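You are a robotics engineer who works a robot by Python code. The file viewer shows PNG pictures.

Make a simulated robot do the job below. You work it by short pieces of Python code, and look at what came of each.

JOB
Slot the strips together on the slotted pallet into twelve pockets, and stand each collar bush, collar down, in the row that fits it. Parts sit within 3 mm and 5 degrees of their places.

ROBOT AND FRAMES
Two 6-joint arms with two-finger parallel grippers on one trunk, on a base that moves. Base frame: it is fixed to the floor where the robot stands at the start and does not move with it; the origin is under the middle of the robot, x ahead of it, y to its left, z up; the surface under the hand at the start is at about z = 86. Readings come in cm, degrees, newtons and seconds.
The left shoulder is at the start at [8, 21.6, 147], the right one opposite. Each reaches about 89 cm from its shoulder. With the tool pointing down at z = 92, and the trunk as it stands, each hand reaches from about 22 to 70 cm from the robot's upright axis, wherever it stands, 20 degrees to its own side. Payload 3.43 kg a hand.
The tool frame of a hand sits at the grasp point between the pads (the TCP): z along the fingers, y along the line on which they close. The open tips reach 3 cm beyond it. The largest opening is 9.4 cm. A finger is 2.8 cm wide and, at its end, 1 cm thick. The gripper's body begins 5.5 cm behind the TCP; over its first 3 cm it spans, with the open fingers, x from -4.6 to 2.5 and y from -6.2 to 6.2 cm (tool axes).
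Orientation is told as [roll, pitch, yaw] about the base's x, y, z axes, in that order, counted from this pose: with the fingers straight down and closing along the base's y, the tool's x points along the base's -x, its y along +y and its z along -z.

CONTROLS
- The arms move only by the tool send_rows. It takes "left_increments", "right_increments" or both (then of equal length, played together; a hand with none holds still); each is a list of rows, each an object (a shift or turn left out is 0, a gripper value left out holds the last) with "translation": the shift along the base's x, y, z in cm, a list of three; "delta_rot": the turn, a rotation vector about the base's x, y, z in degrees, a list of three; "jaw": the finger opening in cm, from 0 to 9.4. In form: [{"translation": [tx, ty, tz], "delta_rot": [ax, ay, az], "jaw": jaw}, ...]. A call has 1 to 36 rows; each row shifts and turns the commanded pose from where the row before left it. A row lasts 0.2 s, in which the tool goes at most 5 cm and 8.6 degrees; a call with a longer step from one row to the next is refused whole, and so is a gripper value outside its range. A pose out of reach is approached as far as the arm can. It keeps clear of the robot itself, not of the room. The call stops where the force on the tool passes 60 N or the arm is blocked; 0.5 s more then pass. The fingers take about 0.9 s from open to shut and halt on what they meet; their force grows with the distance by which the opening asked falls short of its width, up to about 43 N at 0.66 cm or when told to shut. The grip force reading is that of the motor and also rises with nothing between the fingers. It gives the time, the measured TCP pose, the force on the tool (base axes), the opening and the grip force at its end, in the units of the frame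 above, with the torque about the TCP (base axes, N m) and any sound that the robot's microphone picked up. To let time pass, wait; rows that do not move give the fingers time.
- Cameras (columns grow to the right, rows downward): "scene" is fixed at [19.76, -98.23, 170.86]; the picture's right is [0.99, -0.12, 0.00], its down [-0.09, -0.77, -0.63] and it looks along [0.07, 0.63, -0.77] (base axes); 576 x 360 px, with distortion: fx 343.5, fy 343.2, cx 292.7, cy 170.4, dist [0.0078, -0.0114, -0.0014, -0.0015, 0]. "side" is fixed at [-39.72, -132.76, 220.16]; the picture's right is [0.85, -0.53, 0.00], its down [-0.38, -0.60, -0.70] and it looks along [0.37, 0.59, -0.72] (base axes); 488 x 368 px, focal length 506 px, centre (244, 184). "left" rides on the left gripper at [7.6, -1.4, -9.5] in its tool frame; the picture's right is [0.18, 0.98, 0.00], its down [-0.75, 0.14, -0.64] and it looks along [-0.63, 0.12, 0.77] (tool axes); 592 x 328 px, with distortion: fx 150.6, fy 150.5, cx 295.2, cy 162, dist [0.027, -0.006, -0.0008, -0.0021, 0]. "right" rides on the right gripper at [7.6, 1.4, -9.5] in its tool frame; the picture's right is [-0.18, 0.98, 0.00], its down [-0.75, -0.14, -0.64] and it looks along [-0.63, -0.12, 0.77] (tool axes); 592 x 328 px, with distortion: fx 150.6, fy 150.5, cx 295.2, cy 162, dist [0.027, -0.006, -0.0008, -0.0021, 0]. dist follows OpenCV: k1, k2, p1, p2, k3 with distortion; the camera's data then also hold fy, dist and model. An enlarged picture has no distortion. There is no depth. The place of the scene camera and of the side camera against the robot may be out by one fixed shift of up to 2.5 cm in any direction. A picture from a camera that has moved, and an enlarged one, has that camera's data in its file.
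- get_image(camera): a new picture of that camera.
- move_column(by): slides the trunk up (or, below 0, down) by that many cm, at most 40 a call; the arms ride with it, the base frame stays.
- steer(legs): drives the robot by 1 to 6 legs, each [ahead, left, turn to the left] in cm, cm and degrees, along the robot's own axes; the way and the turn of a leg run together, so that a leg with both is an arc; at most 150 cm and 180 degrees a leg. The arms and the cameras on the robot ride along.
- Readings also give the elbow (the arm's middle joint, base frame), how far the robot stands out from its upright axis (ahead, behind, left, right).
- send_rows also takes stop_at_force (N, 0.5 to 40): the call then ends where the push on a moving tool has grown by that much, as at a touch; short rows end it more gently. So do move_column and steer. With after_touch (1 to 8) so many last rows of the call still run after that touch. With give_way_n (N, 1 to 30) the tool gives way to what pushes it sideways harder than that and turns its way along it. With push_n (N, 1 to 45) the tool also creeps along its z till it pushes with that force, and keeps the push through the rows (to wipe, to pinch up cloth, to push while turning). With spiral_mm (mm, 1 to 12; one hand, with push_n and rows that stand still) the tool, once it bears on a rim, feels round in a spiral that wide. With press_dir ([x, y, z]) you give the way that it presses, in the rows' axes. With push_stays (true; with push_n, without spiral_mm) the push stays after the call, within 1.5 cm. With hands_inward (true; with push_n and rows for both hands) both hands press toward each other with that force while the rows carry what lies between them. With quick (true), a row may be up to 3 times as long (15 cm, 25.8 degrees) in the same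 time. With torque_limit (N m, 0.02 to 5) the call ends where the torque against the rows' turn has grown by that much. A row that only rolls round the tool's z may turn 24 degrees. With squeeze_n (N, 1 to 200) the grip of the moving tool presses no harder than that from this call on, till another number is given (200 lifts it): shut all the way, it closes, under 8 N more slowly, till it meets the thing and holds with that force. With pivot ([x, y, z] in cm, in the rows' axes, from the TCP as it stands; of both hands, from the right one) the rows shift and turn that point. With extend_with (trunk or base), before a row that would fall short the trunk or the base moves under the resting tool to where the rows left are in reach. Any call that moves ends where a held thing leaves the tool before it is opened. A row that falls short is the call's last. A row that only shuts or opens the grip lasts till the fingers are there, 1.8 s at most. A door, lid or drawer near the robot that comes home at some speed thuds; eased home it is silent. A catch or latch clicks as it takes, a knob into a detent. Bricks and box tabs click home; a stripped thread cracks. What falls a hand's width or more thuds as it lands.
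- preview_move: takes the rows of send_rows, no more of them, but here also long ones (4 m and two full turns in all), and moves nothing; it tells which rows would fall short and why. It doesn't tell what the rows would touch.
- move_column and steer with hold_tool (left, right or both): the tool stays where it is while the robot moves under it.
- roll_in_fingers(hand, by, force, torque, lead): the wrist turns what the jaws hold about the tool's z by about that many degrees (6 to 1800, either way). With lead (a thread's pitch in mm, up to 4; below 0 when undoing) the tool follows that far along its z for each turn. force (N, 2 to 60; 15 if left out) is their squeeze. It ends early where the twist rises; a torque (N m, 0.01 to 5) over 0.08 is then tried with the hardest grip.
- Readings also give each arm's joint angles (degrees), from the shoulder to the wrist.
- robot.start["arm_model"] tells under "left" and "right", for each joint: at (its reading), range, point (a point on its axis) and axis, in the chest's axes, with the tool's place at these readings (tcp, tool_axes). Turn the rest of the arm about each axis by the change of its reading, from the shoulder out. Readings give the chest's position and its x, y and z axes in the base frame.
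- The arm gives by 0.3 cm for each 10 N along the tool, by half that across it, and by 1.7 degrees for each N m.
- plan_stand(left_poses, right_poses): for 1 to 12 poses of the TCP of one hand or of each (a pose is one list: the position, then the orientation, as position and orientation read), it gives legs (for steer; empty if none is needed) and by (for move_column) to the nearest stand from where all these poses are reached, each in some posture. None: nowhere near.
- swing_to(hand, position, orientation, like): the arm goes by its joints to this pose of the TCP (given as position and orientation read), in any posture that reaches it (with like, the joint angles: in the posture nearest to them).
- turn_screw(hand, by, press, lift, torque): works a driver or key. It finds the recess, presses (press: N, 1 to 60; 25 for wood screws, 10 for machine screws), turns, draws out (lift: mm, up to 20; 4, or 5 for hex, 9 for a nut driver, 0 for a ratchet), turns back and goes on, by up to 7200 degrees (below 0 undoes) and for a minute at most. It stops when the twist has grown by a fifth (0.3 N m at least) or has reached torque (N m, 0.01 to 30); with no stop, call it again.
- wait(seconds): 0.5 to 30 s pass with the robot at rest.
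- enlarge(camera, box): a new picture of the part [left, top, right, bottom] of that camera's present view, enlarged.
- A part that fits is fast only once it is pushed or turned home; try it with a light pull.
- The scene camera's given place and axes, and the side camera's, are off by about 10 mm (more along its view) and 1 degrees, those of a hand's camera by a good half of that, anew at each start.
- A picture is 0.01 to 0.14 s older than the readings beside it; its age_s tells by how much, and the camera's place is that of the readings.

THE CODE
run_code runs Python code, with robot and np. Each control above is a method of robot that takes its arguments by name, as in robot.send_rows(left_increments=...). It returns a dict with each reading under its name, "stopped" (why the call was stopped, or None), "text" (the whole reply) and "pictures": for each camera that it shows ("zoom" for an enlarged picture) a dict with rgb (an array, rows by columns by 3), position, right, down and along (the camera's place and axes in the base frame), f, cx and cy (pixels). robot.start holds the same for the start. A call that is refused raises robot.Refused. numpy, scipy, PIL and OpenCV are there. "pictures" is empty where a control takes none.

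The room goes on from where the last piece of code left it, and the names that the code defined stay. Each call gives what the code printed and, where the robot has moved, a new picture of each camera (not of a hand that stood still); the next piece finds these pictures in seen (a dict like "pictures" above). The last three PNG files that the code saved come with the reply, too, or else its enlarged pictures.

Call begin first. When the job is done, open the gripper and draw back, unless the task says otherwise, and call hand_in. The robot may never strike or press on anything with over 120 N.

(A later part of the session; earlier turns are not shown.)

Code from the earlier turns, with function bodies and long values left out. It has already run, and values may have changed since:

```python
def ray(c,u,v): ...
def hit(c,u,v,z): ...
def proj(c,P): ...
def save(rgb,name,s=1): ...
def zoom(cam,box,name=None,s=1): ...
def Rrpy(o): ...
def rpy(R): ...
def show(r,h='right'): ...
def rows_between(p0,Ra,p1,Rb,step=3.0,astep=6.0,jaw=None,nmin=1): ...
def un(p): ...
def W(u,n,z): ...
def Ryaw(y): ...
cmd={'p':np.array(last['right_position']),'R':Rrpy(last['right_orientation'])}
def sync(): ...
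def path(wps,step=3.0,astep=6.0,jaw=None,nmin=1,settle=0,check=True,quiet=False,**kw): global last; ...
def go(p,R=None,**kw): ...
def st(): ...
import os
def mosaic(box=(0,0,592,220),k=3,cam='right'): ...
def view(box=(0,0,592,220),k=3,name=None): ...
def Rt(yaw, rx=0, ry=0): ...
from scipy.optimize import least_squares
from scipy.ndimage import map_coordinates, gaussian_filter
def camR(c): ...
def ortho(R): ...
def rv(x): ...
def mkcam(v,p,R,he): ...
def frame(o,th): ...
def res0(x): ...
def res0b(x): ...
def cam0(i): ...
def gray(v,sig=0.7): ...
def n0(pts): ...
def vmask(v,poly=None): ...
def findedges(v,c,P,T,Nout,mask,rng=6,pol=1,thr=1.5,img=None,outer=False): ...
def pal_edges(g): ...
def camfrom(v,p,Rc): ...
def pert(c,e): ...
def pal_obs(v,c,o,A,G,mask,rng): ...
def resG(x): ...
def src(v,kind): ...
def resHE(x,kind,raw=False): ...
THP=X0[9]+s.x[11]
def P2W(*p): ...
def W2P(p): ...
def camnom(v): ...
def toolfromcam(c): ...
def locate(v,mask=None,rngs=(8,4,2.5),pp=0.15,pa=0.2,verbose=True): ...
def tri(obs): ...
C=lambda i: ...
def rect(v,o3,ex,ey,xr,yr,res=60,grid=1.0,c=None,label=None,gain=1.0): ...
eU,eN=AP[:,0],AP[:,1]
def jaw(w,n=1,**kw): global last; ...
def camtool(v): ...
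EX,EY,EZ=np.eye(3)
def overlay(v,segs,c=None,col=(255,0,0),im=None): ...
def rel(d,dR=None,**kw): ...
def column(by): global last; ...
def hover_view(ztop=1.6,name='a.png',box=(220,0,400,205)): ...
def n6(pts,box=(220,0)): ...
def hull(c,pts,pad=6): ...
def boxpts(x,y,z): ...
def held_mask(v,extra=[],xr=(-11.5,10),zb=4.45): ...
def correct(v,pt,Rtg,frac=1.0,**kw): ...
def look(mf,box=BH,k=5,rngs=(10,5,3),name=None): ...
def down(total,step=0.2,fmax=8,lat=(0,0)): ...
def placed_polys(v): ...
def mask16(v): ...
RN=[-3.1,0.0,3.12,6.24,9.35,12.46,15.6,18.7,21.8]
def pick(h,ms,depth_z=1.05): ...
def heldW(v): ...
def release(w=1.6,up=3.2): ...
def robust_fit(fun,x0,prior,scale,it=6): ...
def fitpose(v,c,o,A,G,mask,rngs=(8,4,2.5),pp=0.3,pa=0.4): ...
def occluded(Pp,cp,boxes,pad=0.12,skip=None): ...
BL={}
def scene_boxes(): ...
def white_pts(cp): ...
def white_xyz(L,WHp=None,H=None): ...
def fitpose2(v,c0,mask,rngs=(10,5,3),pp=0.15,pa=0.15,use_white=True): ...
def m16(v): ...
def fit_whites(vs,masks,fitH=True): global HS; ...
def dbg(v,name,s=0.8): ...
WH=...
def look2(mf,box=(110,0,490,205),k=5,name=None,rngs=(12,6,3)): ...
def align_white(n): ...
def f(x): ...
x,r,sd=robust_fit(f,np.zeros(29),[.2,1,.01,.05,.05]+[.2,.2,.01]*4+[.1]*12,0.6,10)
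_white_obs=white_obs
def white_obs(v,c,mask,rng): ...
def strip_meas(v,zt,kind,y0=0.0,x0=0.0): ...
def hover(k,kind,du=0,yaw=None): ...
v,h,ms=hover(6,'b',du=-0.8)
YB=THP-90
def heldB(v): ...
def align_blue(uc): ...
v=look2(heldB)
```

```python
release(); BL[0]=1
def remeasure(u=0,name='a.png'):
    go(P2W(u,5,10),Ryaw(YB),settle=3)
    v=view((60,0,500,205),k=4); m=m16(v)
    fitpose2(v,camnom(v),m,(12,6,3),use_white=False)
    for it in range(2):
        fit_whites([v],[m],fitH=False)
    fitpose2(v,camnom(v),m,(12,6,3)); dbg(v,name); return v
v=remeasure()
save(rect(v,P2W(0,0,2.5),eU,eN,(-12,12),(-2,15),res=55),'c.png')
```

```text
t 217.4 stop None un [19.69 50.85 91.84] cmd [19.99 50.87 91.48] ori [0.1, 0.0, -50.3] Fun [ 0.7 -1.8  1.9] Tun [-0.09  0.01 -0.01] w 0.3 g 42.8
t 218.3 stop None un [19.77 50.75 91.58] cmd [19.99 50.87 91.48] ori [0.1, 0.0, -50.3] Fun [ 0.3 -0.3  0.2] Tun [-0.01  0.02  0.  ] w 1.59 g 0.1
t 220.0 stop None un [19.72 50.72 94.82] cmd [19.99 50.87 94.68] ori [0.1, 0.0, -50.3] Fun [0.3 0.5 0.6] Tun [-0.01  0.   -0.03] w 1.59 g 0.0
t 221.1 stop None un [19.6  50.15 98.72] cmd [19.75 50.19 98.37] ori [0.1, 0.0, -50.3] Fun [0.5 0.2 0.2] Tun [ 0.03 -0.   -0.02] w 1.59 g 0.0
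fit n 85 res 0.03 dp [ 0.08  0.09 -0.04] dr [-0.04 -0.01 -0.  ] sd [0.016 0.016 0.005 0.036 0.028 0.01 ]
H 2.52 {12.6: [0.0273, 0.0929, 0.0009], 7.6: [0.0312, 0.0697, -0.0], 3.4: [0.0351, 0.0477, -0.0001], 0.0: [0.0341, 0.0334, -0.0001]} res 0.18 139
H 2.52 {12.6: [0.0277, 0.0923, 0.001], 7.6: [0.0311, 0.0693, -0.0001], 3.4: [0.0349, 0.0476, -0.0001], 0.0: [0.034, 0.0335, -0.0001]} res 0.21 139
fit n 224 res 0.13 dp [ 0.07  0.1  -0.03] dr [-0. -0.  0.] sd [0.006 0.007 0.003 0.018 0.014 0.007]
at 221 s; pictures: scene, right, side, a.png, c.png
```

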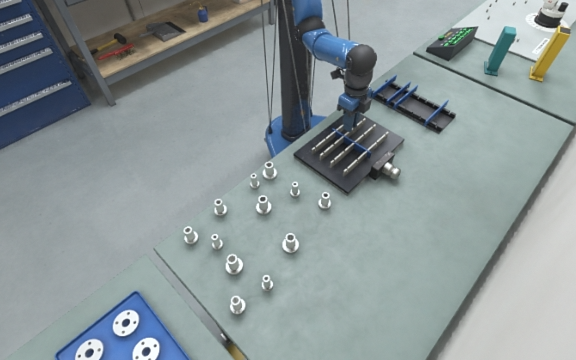

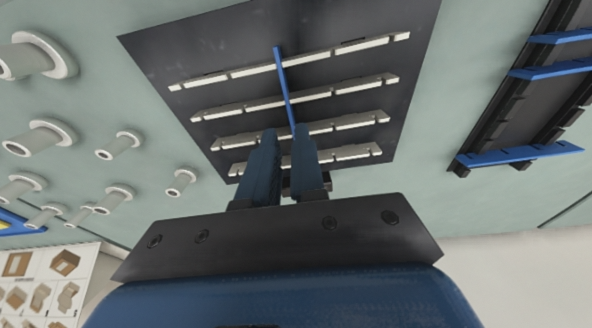

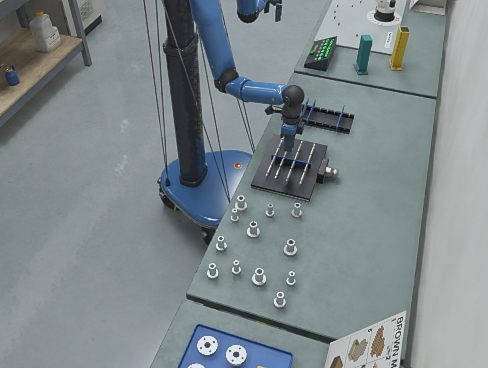

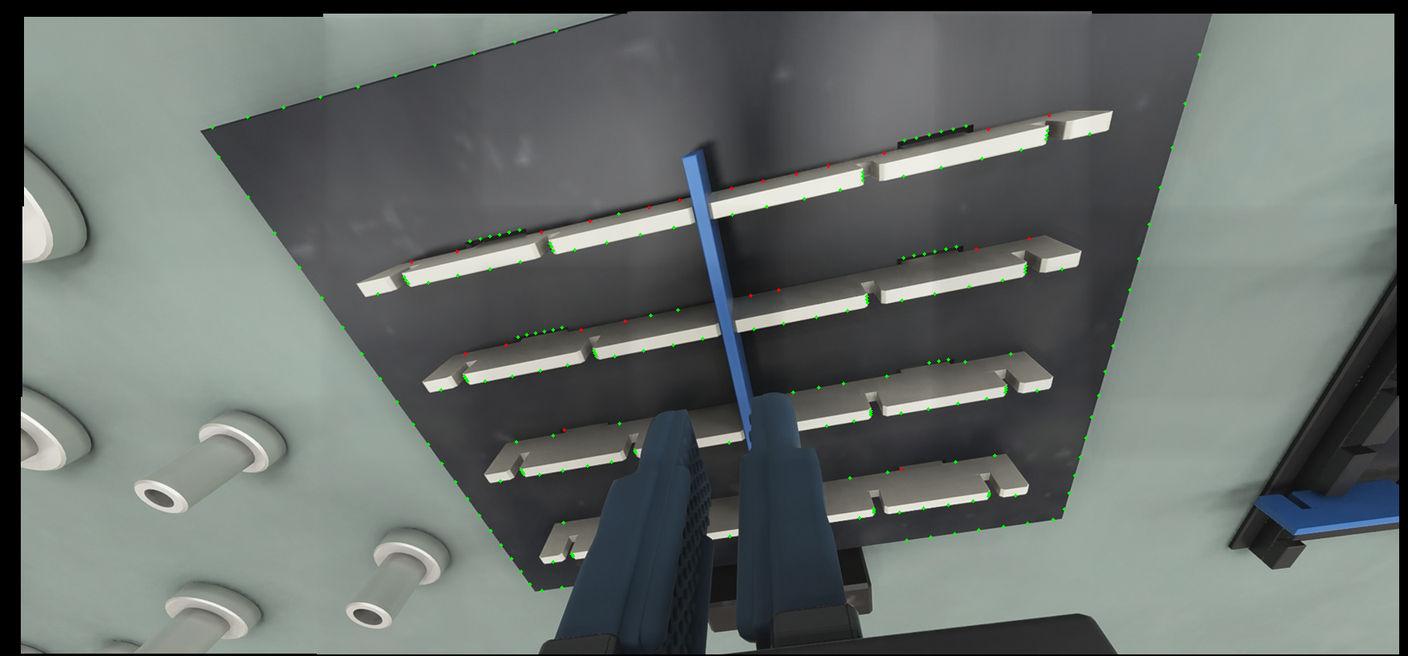

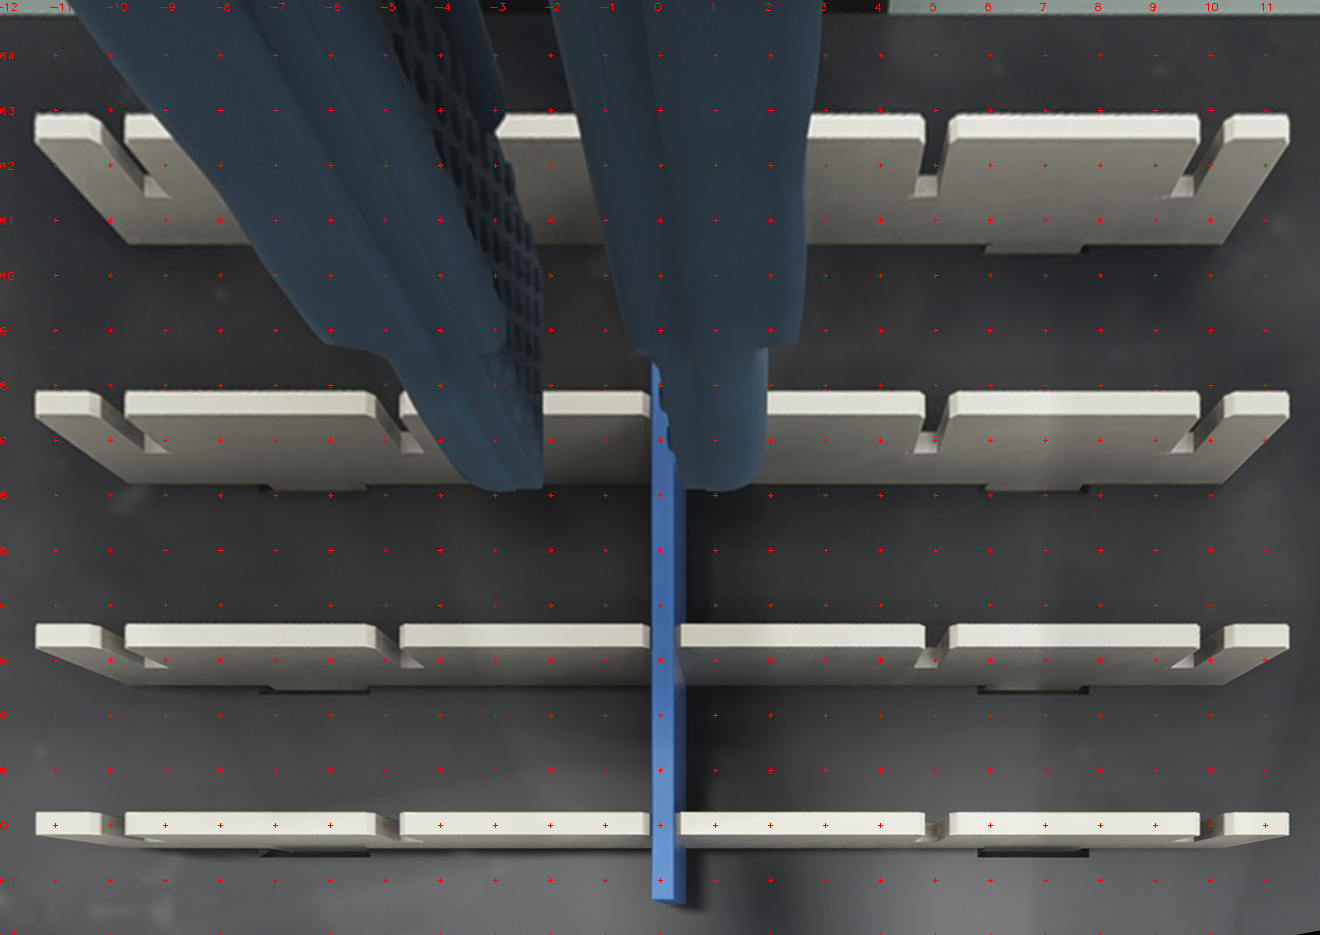

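```python
v,h,ms=hover(2,'b',du=-0.8)
os.replace('a.png','h.png')
pick(h,ms)
v,tg=align_blue(-10)
zoom('scene',[305,105,405,175],'b.png',2)
```

```text
t 226.5 stop None un [52.04 48.96 94.02] cmd [52.18 48.99 93.97] ori [-0.1, -0.1, 39.6] Fun [ 0.1  0.8 -0.7] Tun [-0.01 -0.02 -0.02] w 1.59 g 0.0
h 3.98
strip in tool: x -0.094 y -0.037 y@6 -0.058 yaw -0.20 (n=27, mad 0.001)
t 228.9 stop None un [51.92 48.88 91.27] cmd [52.28 49.02 91.04] ori [0.1, -0.2, 40.1] Fun [-0.4  0.9  0.3] Tun [0.01 0.01 0.  ] w 1.59 g 0.1
t 230.1 stop None un [51.97 49.08 91.16] cmd [52.28 49.02 91.04] ori [0.0, -0.2, 40.1] Fun [0.4 0.8 1.1] Tun [ 0.01 -0.02 -0.01] w 0.32 g 43.5
t 231.4 stop None un [52.03 48.84 92.27] cmd [52.28 49.02 92.24] ori [0.0, -0.2, 40.2] Fun [ 0.4  0.2 -0.5] Tun [-0.01  0.    0.02] w 0.32 g 42.5
t 232.6 stop None un [52.13 49.04 98.36] cmd [52.28 49.02 98.24] ori [0.0, -0.3, 40.1] Fun [-0.8  0.3 -0.7] Tun [ 0.01 -0.01  0.  ] w 0.32 g 43.4
t 239.1 stop None un [ 9.64 50.11 94.93] cmd [ 9.99 50.49 94.97] ori [-0.3, -0.3, -49.9] Fun [-1.   0.1  0.2] Tun [-0.01 -0.01 -0.02] w 0.32 g 43.1
fit n 136 res 0.23 dp [0.04 0.07 0.02] dr [ 0.07  0.08 -0.01] sd [0.004 0.007 0.005 0.027 0.012 0.012]
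seen tool [-10.06   5.19   6.57] yaw -89.73 tilt(u,n) [-0.0039  0.004 ]
strip in tool: x 0.009 y 0.038 y@6 0.026 yaw -0.11 (n=27, mad 0.001)
corr [ 0.07  0.35 -1.17] [ 0.23  0.22 -0.39]
t 240.4 stop None un [ 9.74 50.71 93.75] cmd [10.06 50.85 93.79] ori [0.0, 0.1, -50.4] Fun [0.5 0.3 0. ] Tun [ 0.01 -0.02  0.02] w 0.32 g 43.1
fit n 133 res 0.23 dp [-0.   -0.06  0.08] dr [ 0.04  0.13 -0.  ] sd [0.004 0.007 0.004 0.028 0.012 0.012]
seen tool [-9.98  5.66  5.46] yaw -90.21 tilt(u,n) [ 0.0023 -0.0024]
target [-9.99  5.54  5.4 ]
at 240 s; pictures: scene, right, side, a.png, c.png, b.png
```

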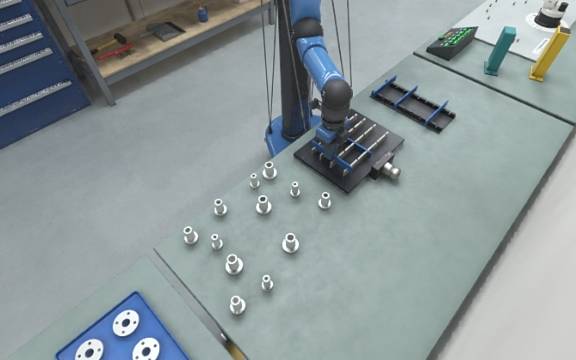

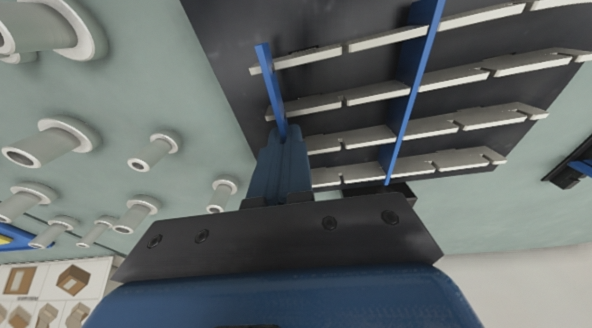

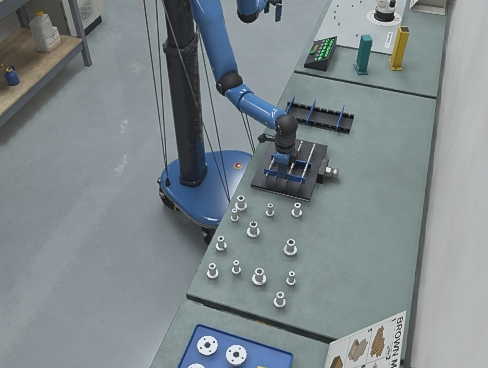

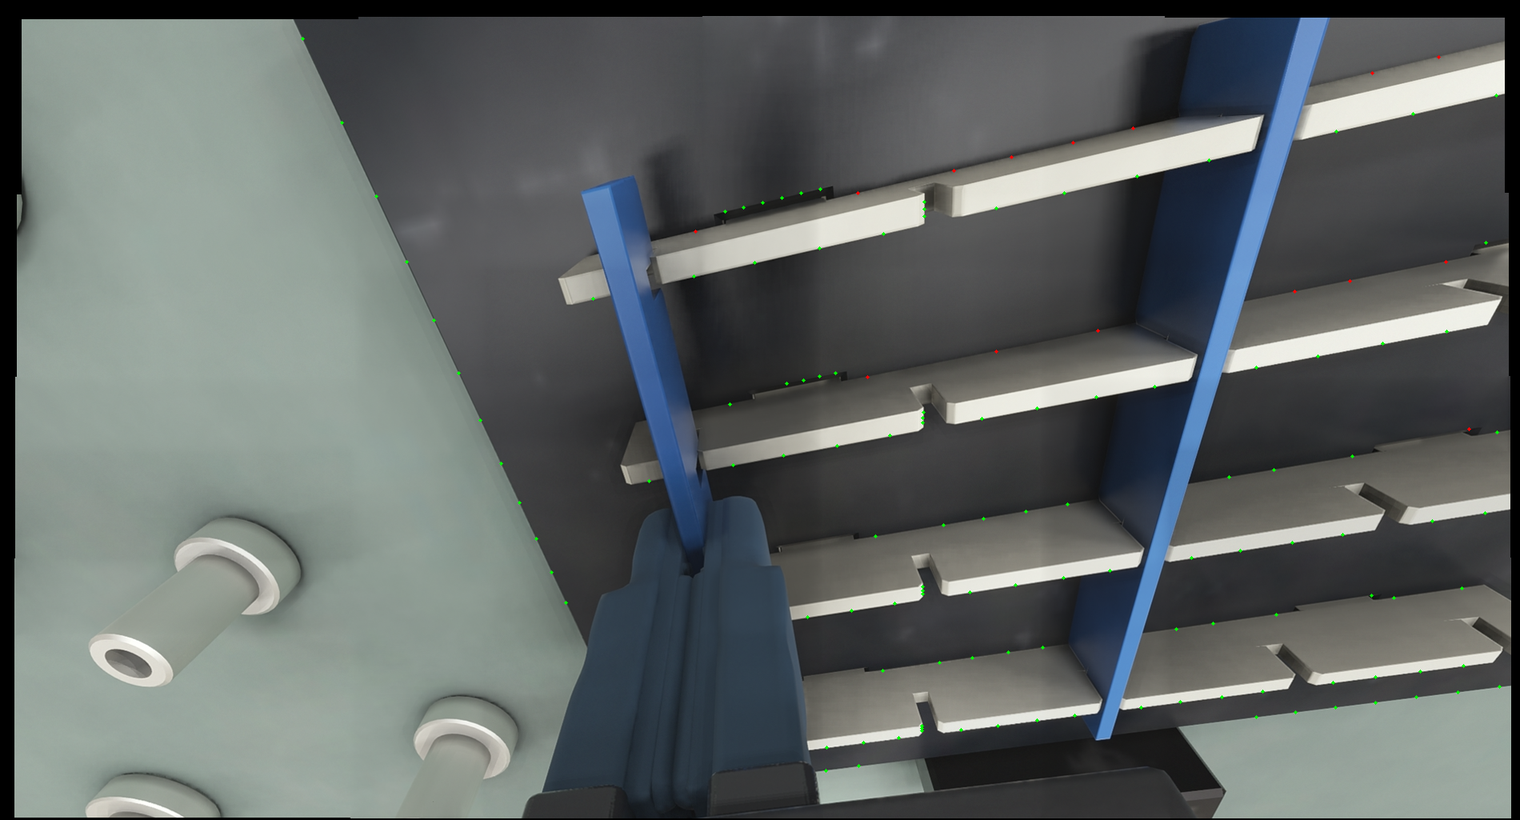

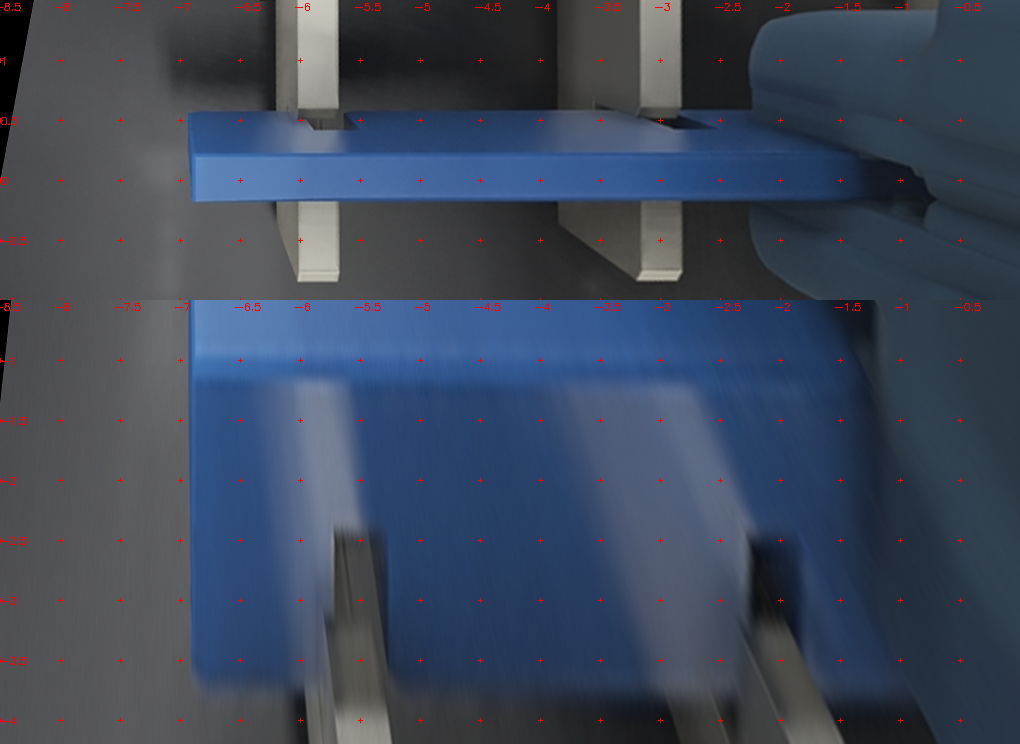

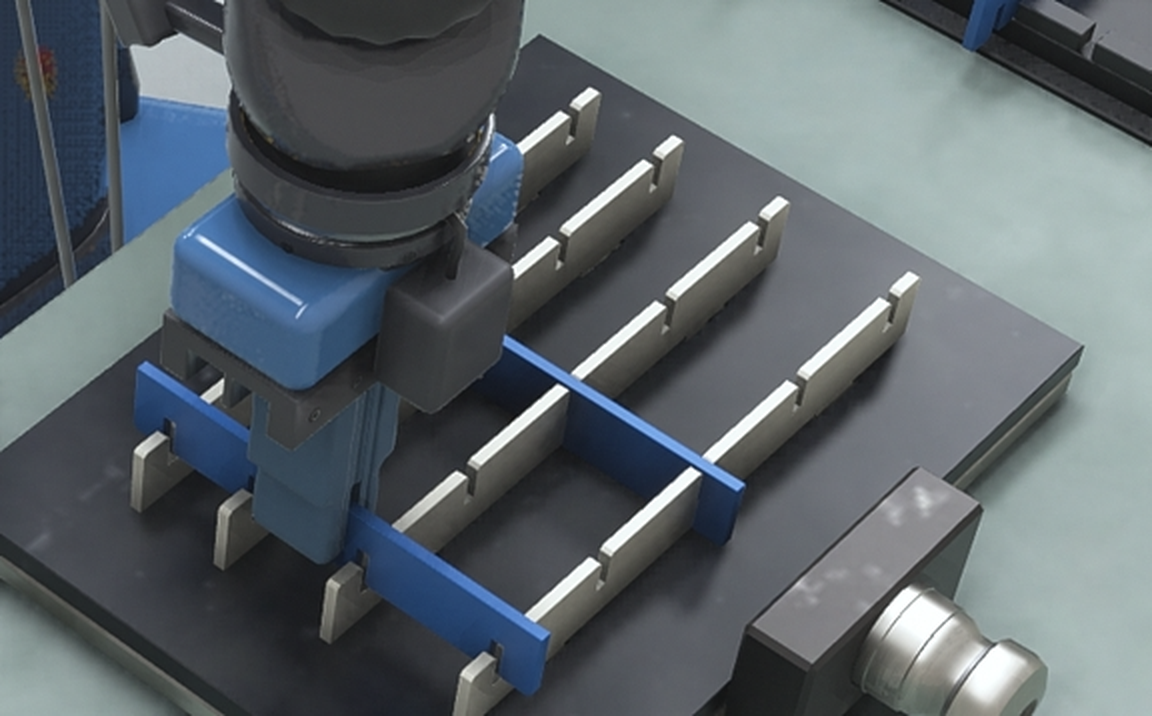

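```python
down(2.5,0.25,9,lat=(0.0,-0.09))
v=look2(heldB); strip_meas(v,1.2,'b')
zoom('scene',[305,105,405,175],'b.png',2)
```

```text
t 241.6 stop None un [ 9.97 50.48 93.6 ] cmd [10.06 50.76 93.54] ori [0.0, 0.0, -50.6] Fun [ 0.9  0.6 -0.5] Tun [-0.04 -0.   -0.02] w 0.32 g 43.2
t 242.8 stop None un [ 9.67 50.57 93.35] cmd [10.06 50.76 93.29] ori [0.0, 0.0, -50.6] Fun [ 0.4 -0.6 -1.5] Tun [ 0.02  0.01 -0.01] w 0.32 g 43.4
t 244.0 stop None un [ 9.74 50.54 93.22] cmd [10.06 50.76 93.04] ori [0.0, 0.0, -50.4] Fun [0.7 0.2 0.3] Tun [ 0.01 -0.02  0.02] w 0.32 g 43.4
t 245.2 stop None un [ 9.83 50.61 92.92] cmd [10.06 50.76 92.79] ori [0.0, 0.2, -50.4] Fun [-2.3 -1.8  0.7] Tun [ 0.09 -0.03  0.1 ] w 0.32 g 42.9
t 246.4 stop None un [ 9.8  50.79 92.95] cmd [10.06 50.76 92.54] ori [-0.1, 0.2, -50.4] Fun [-2.7 -1.4  1.5] Tun [ 0.12 -0.06  0.06] w 0.32 g 42.7
t 247.6 stop None un [ 9.88 50.61 92.38] cmd [10.06 50.76 92.29] ori [0.0, 0.1, -50.4] Fun [-0.4 -1.1 -0.6] Tun [0.03 0.01 0.02] w 0.32 g 42.7
t 248.8 stop None un [ 9.81 50.63 92.11] cmd [10.06 50.76 92.04] ori [0.0, 0.1, -50.4] Fun [-0.6 -0.9  0. ] Tun [0.02 0.01 0.01] w 0.32 g 43.0
t 250.0 stop None un [ 9.73 50.33 91.96] cmd [10.06 50.76 91.79] ori [0.0, -0.2, -50.4] Fun [-0.5 -0.8  2. ] Tun [-0.1  -0.02  0.03] w 0.32 g 43.0
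t 251.2 stop None un [ 9.74 50.32 91.96] cmd [10.06 50.76 91.54] ori [-0.1, -0.2, -50.4] Fun [-0.9  0.8  6.2] Tun [-0.03 -0.05  0.  ] w 0.32 g 43.3
fit n 103 res 0.22 dp [0.04 0.21 0.06] dr [ 0.08  0.05 -0.04] sd [0.003 0.006 0.004 0.028 0.012 0.014]
seen tool [-9.97  5.53  3.65] yaw -90.25 tilt(u,n) [-0.0008  0.0021]
strip in tool: x 0.006 y -0.007 y@6 -0.021 yaw -0.13 (n=27, mad 0.001)
at 251 s; pictures: scene, right, side, b.png
```

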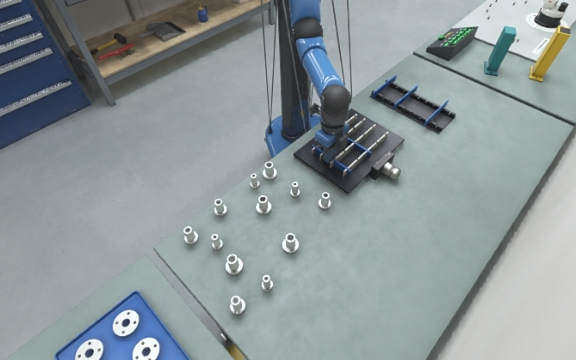

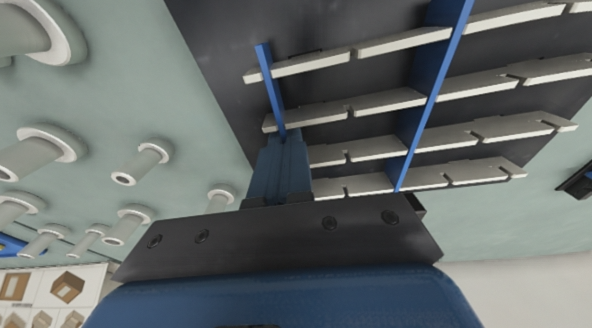

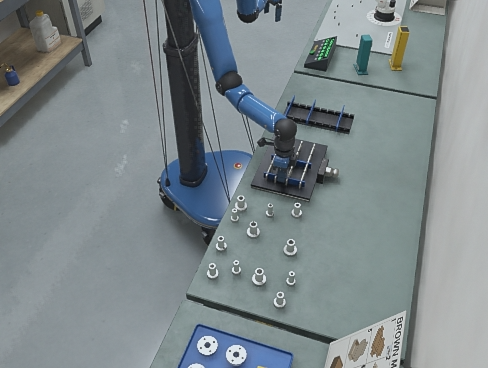

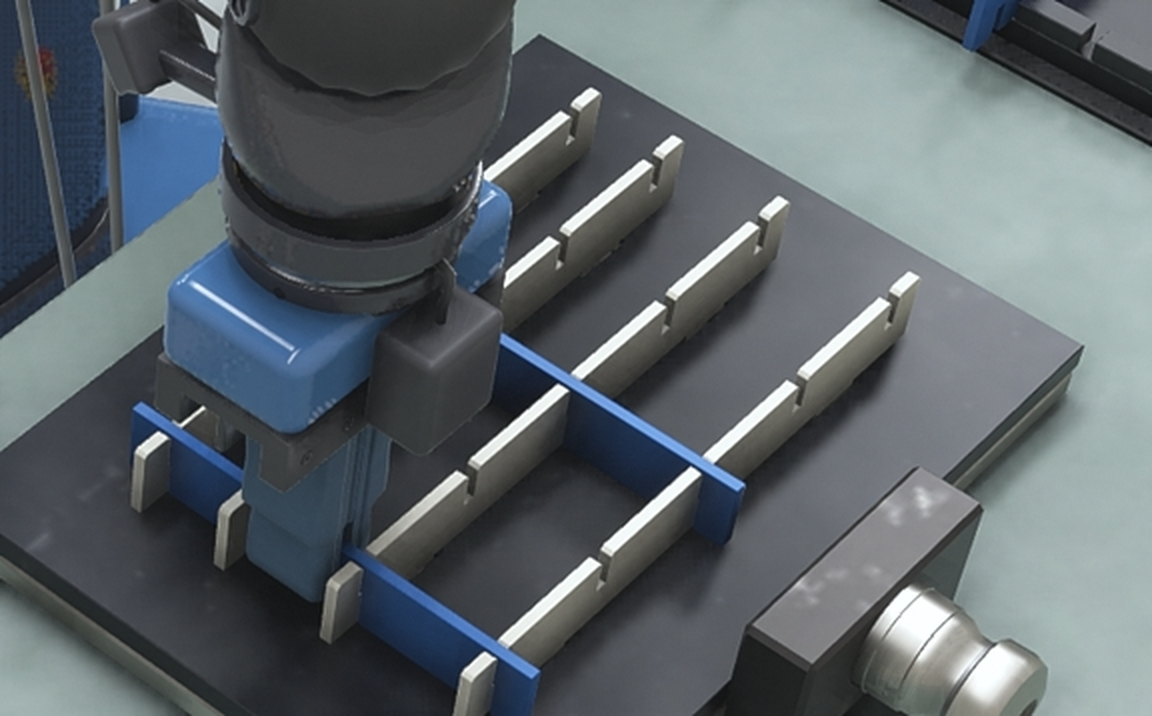

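```python
release(); BL[-10]=1
v,h,ms=hover(7,'b',du=0.8,yaw=THP-180)
```

```text
t 251.7 stop None un [ 9.73 50.33 91.96] cmd [10.04 50.76 91.75] ori [0.0, -0.2, -50.4] Fun [-0.1 -0.9  3.1] Tun [-0.08 -0.    0.06] w 0.32 g 43.0
t 252.7 stop None un [ 9.85 50.57 91.95] cmd [10.04 50.76 91.75] ori [0.0, -0.2, -50.4] Fun [-0.6  0.2 -0.2] Tun [-0.03 -0.01 -0.04] w 1.6 g 0.0
t 254.4 stop None un [ 9.66 50.52 95.25] cmd [10.04 50.76 94.95] ori [0.0, -0.2, -50.4] Fun [ 0.5  0.2 -0.2] Tun [-0.02  0.01  0.01] w 1.6 g 0.2
t 260.6 stop None un [53.14 64.3  94.19] cmd [53.46 64.6  93.97] ori [0.1, -0.4, -140.3] Fun [ 0.1 -0.4  0.8] Tun [ 0.02  0.01 -0.02] w 1.6 g 0.0
h 4.06
strip in tool: x 0.096 y 0.191 y@6 0.169 yaw -0.21 (n=27, mad 0.001)
at 261 s; pictures: scene, right, side, a.png
```

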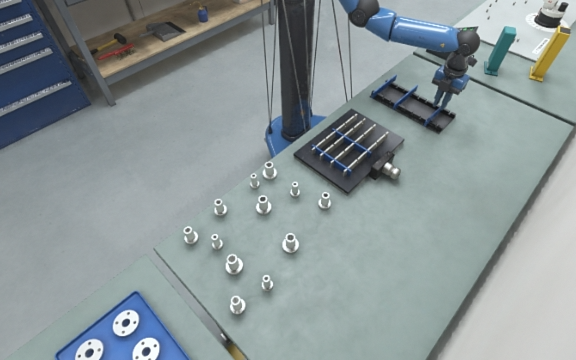

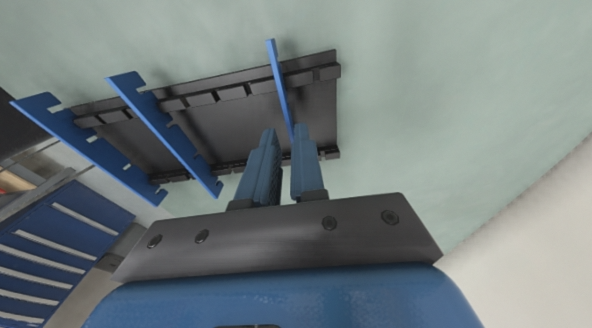

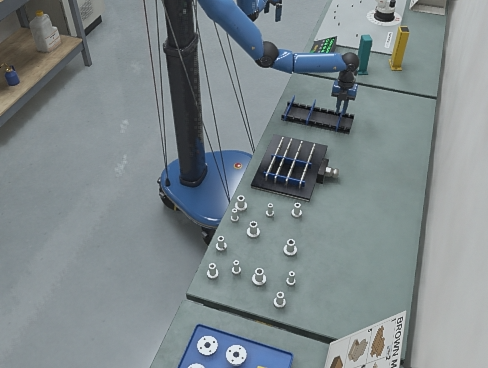

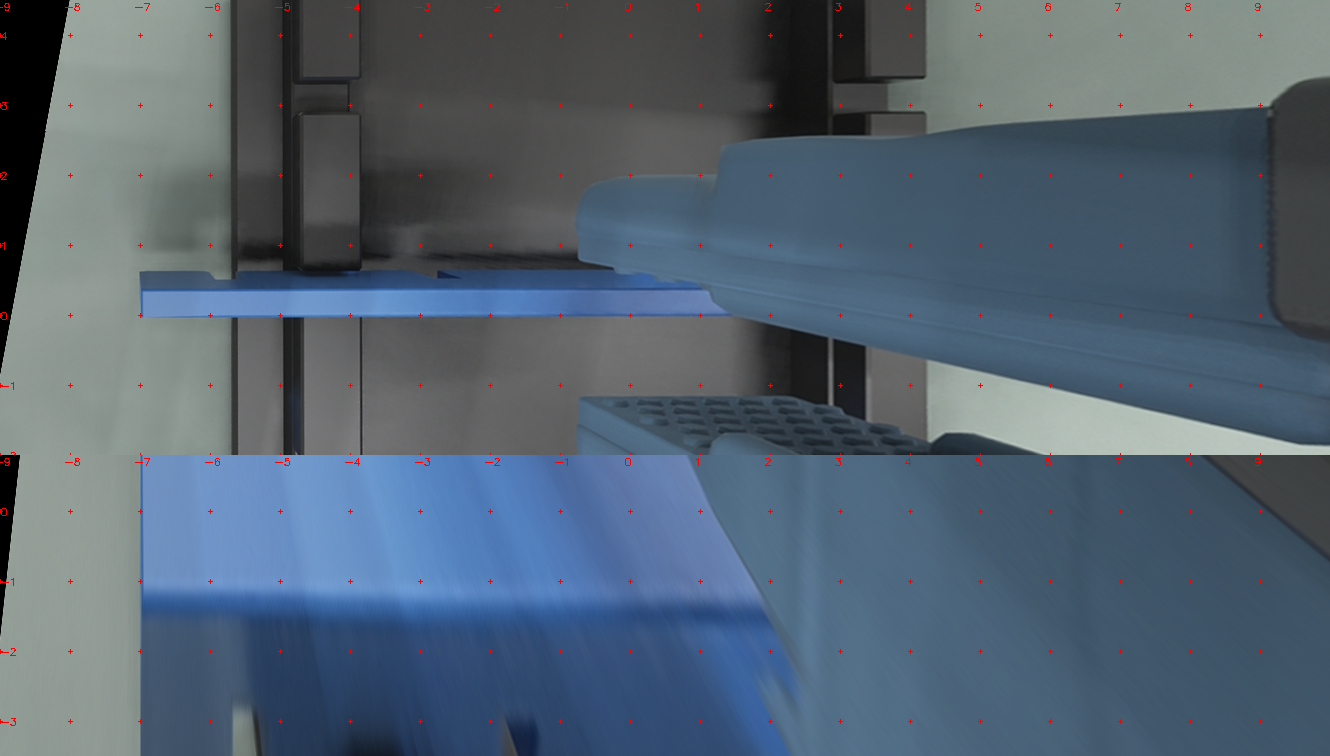

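```python
pick(h,ms)
v,tg=align_blue(-5)
zoom('scene',[305,105,405,175],'b.png',2)
```

```text
t 262.7 stop None un [53.33 64.77 91.08] cmd [53.55 64.79 90.95] ori [0.1, -0.4, -140.3] Fun [ 0.2 -0.4 -0.2] Tun [ 0.02 -0.01 -0.03] w 1.6 g 0.1
t 263.9 stop None un [53.35 64.76 91.08] cmd [53.55 64.79 90.95] ori [0.1, -0.4, -140.3] Fun [-0.1 -0.8  0.1] Tun [ 0.05  0.   -0.04] w 0.27 g 42.8
t 265.0 stop None un [53.21 64.66 92.29] cmd [53.55 64.79 92.15] ori [0.2, -0.4, -140.3] Fun [ 0.1 -0.1 -0.3] Tun [-0.01  0.02 -0.01] w 0.27 g 42.6
t 266.2 stop None un [53.21 64.57 98.22] cmd [53.55 64.79 98.15] ori [0.2, -0.4, -140.3] Fun [ 0.   0.3 -0.8] Tun [-0.01  0.01 -0.02] w 0.27 g 43.0
t 272.5 stop None un [14.91 50.38 94.98] cmd [14.99 50.6  94.97] ori [0.0, -0.3, -50.5] Fun [ 0.1 -0.6  0.1] Tun [-0.01 -0.02  0.  ] w 0.27 g 42.6
fit n 168 res 0.26 dp [-0.12 -0.04  0.02] dr [ 0.24 -0.01  0.02] sd [0.004 0.006 0.003 0.018 0.01  0.006]
seen tool [-4.96  5.21  6.61] yaw -90.29 tilt(u,n) [-0.0001  0.001 ]
strip in tool: x -0.180 y -0.003 y@6 -0.020 yaw -0.16 (n=27, mad 0.001)
corr [-0.02  0.14 -1.21] [0.06 0.01 0.13]
t 273.8 stop None un [14.69 50.58 93.87] cmd [14.97 50.74 93.76] ori [0.0, -0.3, -50.5] Fun [-0.8  0.4  0.5] Tun [0.   0.03 0.01] w 0.27 g 43.3
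fit n 162 res 0.29 dp [ 0.07 -0.04  0.11] dr [ 0.22 -0.02  0.03] sd [0.004 0.006 0.003 0.018 0.01  0.006]
seen tool [-4.98  5.41  5.59] yaw -90.28 tilt(u,n) [-0.0003  0.0013]
target [-4.97  5.35  5.4 ]
at 274 s; pictures: scene, right, side, a.png, c.png, b.png
```

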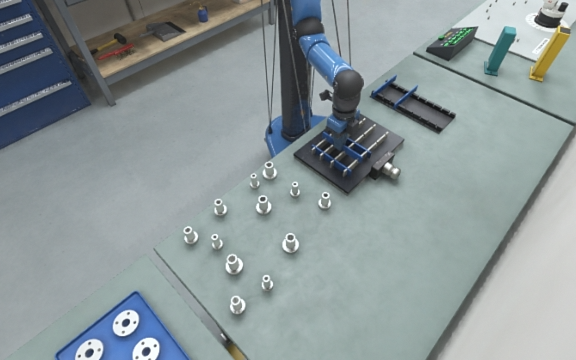

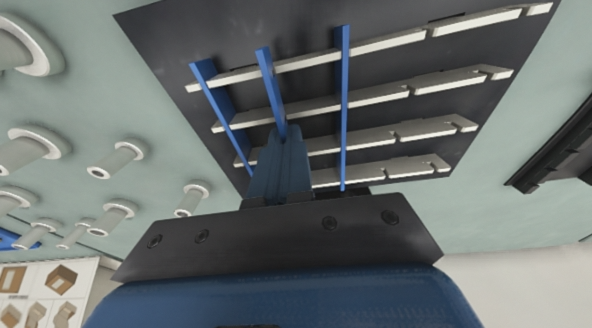

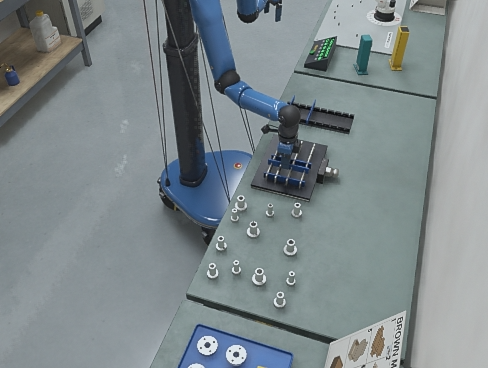

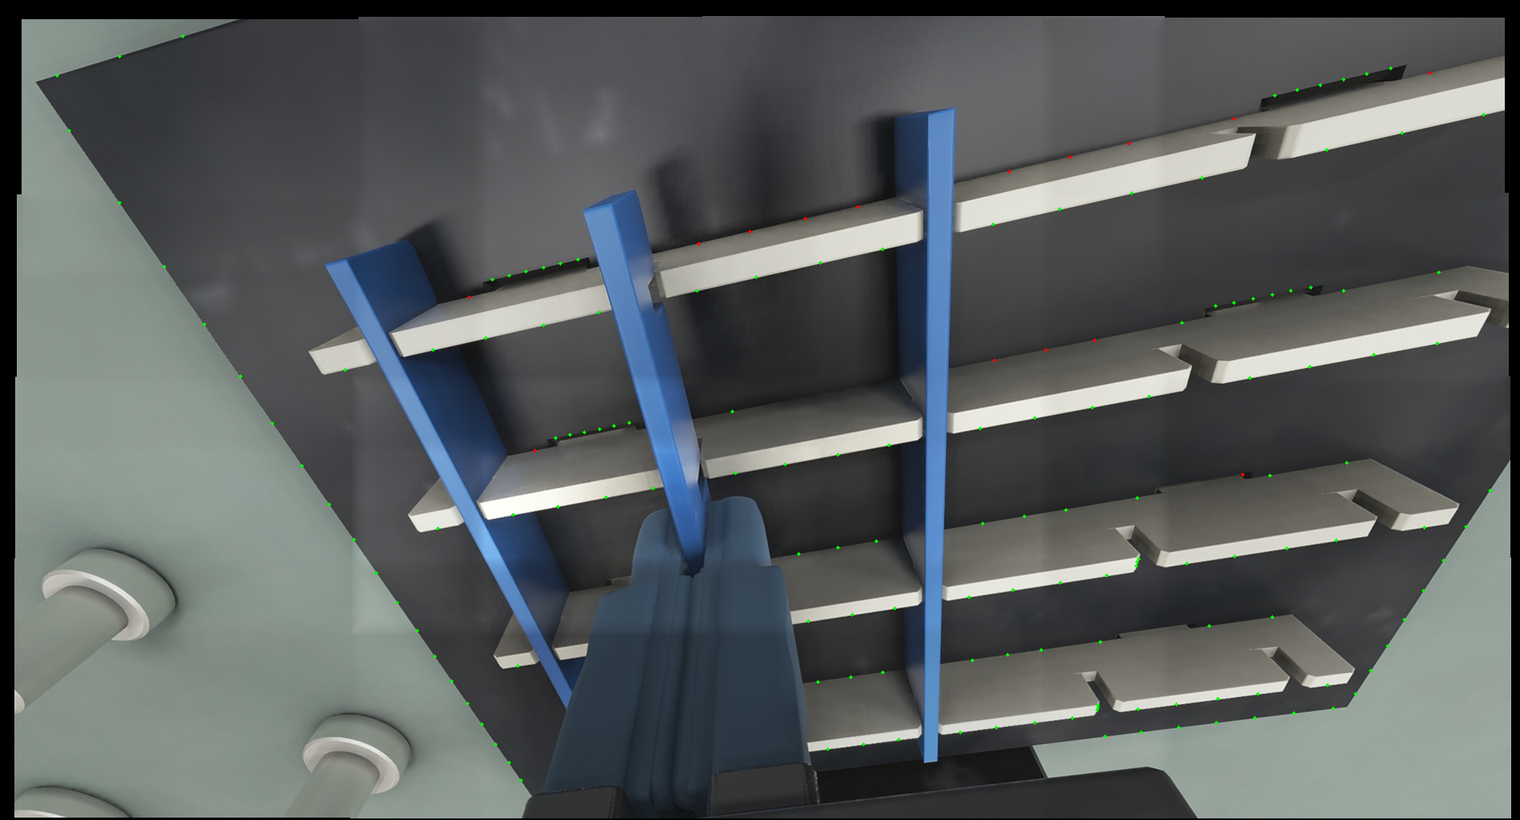

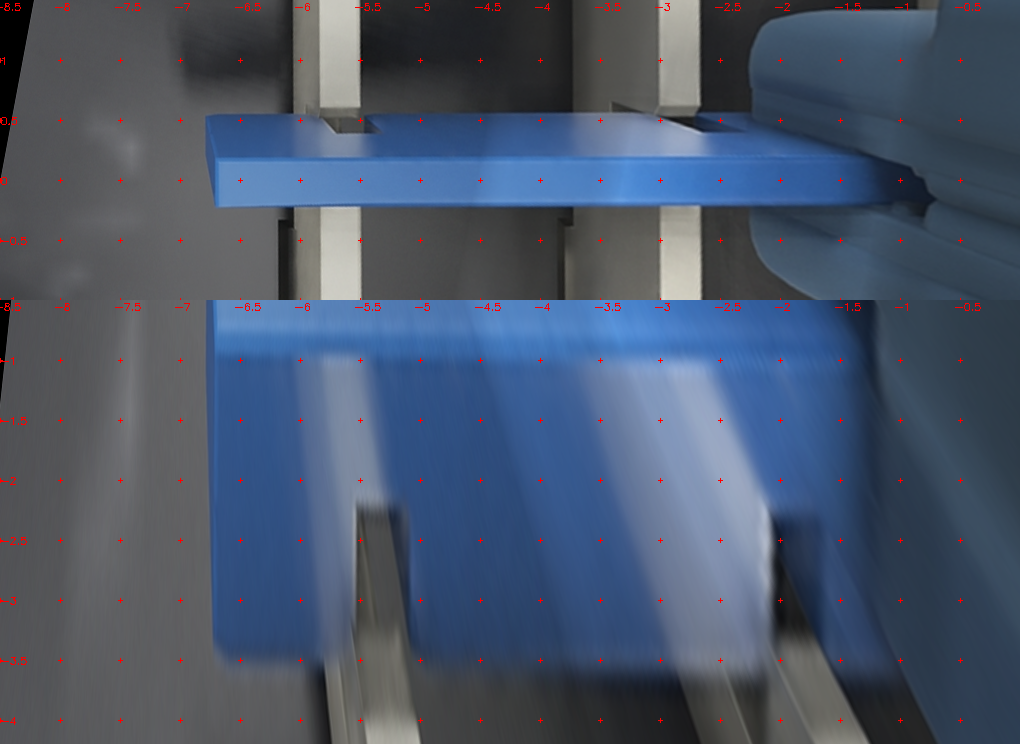

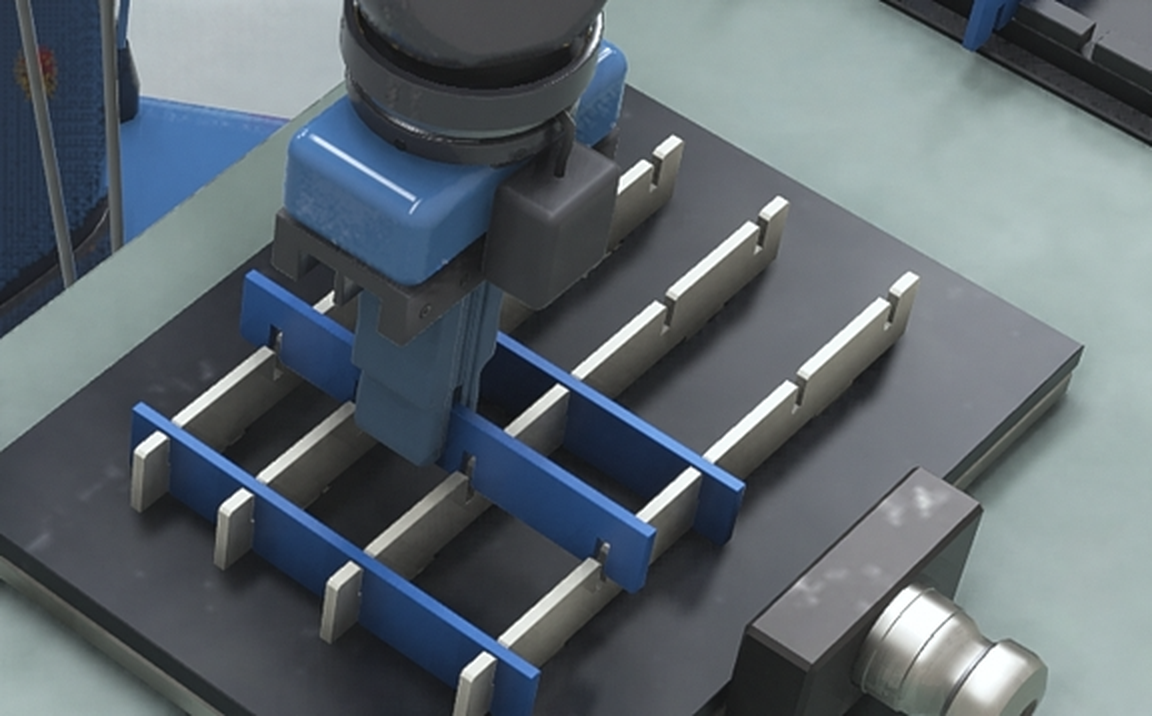

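```python
down(2.75,0.25,9,lat=(0.0,-0.06))
v=look2(heldB); strip_meas(v,1.0,'b')
zoom('scene',[305,105,405,175],'b.png',2)
```

```text
t 275.0 stop None un [14.8  50.36 93.65] cmd [14.97 50.68 93.51] ori [-0.2, -0.2, -50.4] Fun [-2.3 -0.9  0.4] Tun [-0.03 -0.03  0.07] w 0.27 g 43.1
t 276.2 stop None un [14.71 50.51 93.44] cmd [14.97 50.68 93.26] ori [-0.2, -0.2, -50.5] Fun [ 0.1 -1.3  0.2] Tun [ 0.02  0.01 -0.01] w 0.27 g 43.3
t 277.7 stop None un [14.65 50.39 93.26] cmd [14.97 50.68 93.01] ori [-0.2, -0.2, -50.5] Fun [-0.8  1.3  0.7] Tun [-0.01  0.02  0.  ] w 0.27 g 43.2
t 278.8 stop None un [14.65 50.47 93.  ] cmd [14.97 50.68 92.76] ori [0.0, -0.4, -50.4] Fun [1.4 0.1 1.6] Tun [-0.06 -0.    0.04] w 0.27 g 43.2
t 280.0 stop None un [14.68 50.33 92.62] cmd [14.97 50.68 92.51] ori [-0.1, -0.3, -50.4] Fun [ 0.6  0.7 -0.4] Tun [ 0.    0.   -0.01] w 0.27 g 43.2
t 281.2 stop None un [14.79 50.57 92.4 ] cmd [14.97 50.68 92.26] ori [-0.2, -0.2, -50.6] Fun [-0.3 -0.7 -0.6] Tun [0.   0.01 0.02] w 0.27 g 43.0
t 282.4 stop None un [14.63 50.48 92.14] cmd [14.97 50.68 92.01] ori [-0.1, -0.2, -50.4] Fun [-0.   0.8 -0.4] Tun [-0.02  0.02  0.04] w 0.27 g 43.5
t 283.7 stop None un [14.76 50.41 91.91] cmd [14.97 50.68 91.76] ori [-0.1, -0.2, -50.6] Fun [-1.   0.6 -1.2] Tun [-0.04 -0.01  0.03] w 0.27 g 42.2
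t 284.8 stop None un [14.78 50.44 91.89] cmd [14.97 50.68 91.51] ori [-0.2, -0.3, -50.5] Fun [-0.6 -1.   1.9] Tun [-0.18 -0.01 -0.04] w 0.27 g 43.1
t 286.0 stop None un [14.74 50.43 91.89] cmd [14.97 50.68 91.26] ori [-0.2, -0.4, -50.4] Fun [0.2 1.2 6.6] Tun [ 0.22  0.02 -0.03] w 0.27 g 43.1
fit n 127 res 0.43 dp [-0.09  0.03 -0.06] dr [0.08 0.21 0.05] sd [0.01  0.01  0.005 0.023 0.02  0.011]
seen tool [-5.06  5.36  3.45] yaw -90.16 tilt(u,n) [0.0001 0.0056]
strip in tool: x -0.183 y -0.008 y@6 -0.021 yaw -0.12 (n=27, mad 0.001)
at 286 s; pictures: scene, right, side, b.png
```

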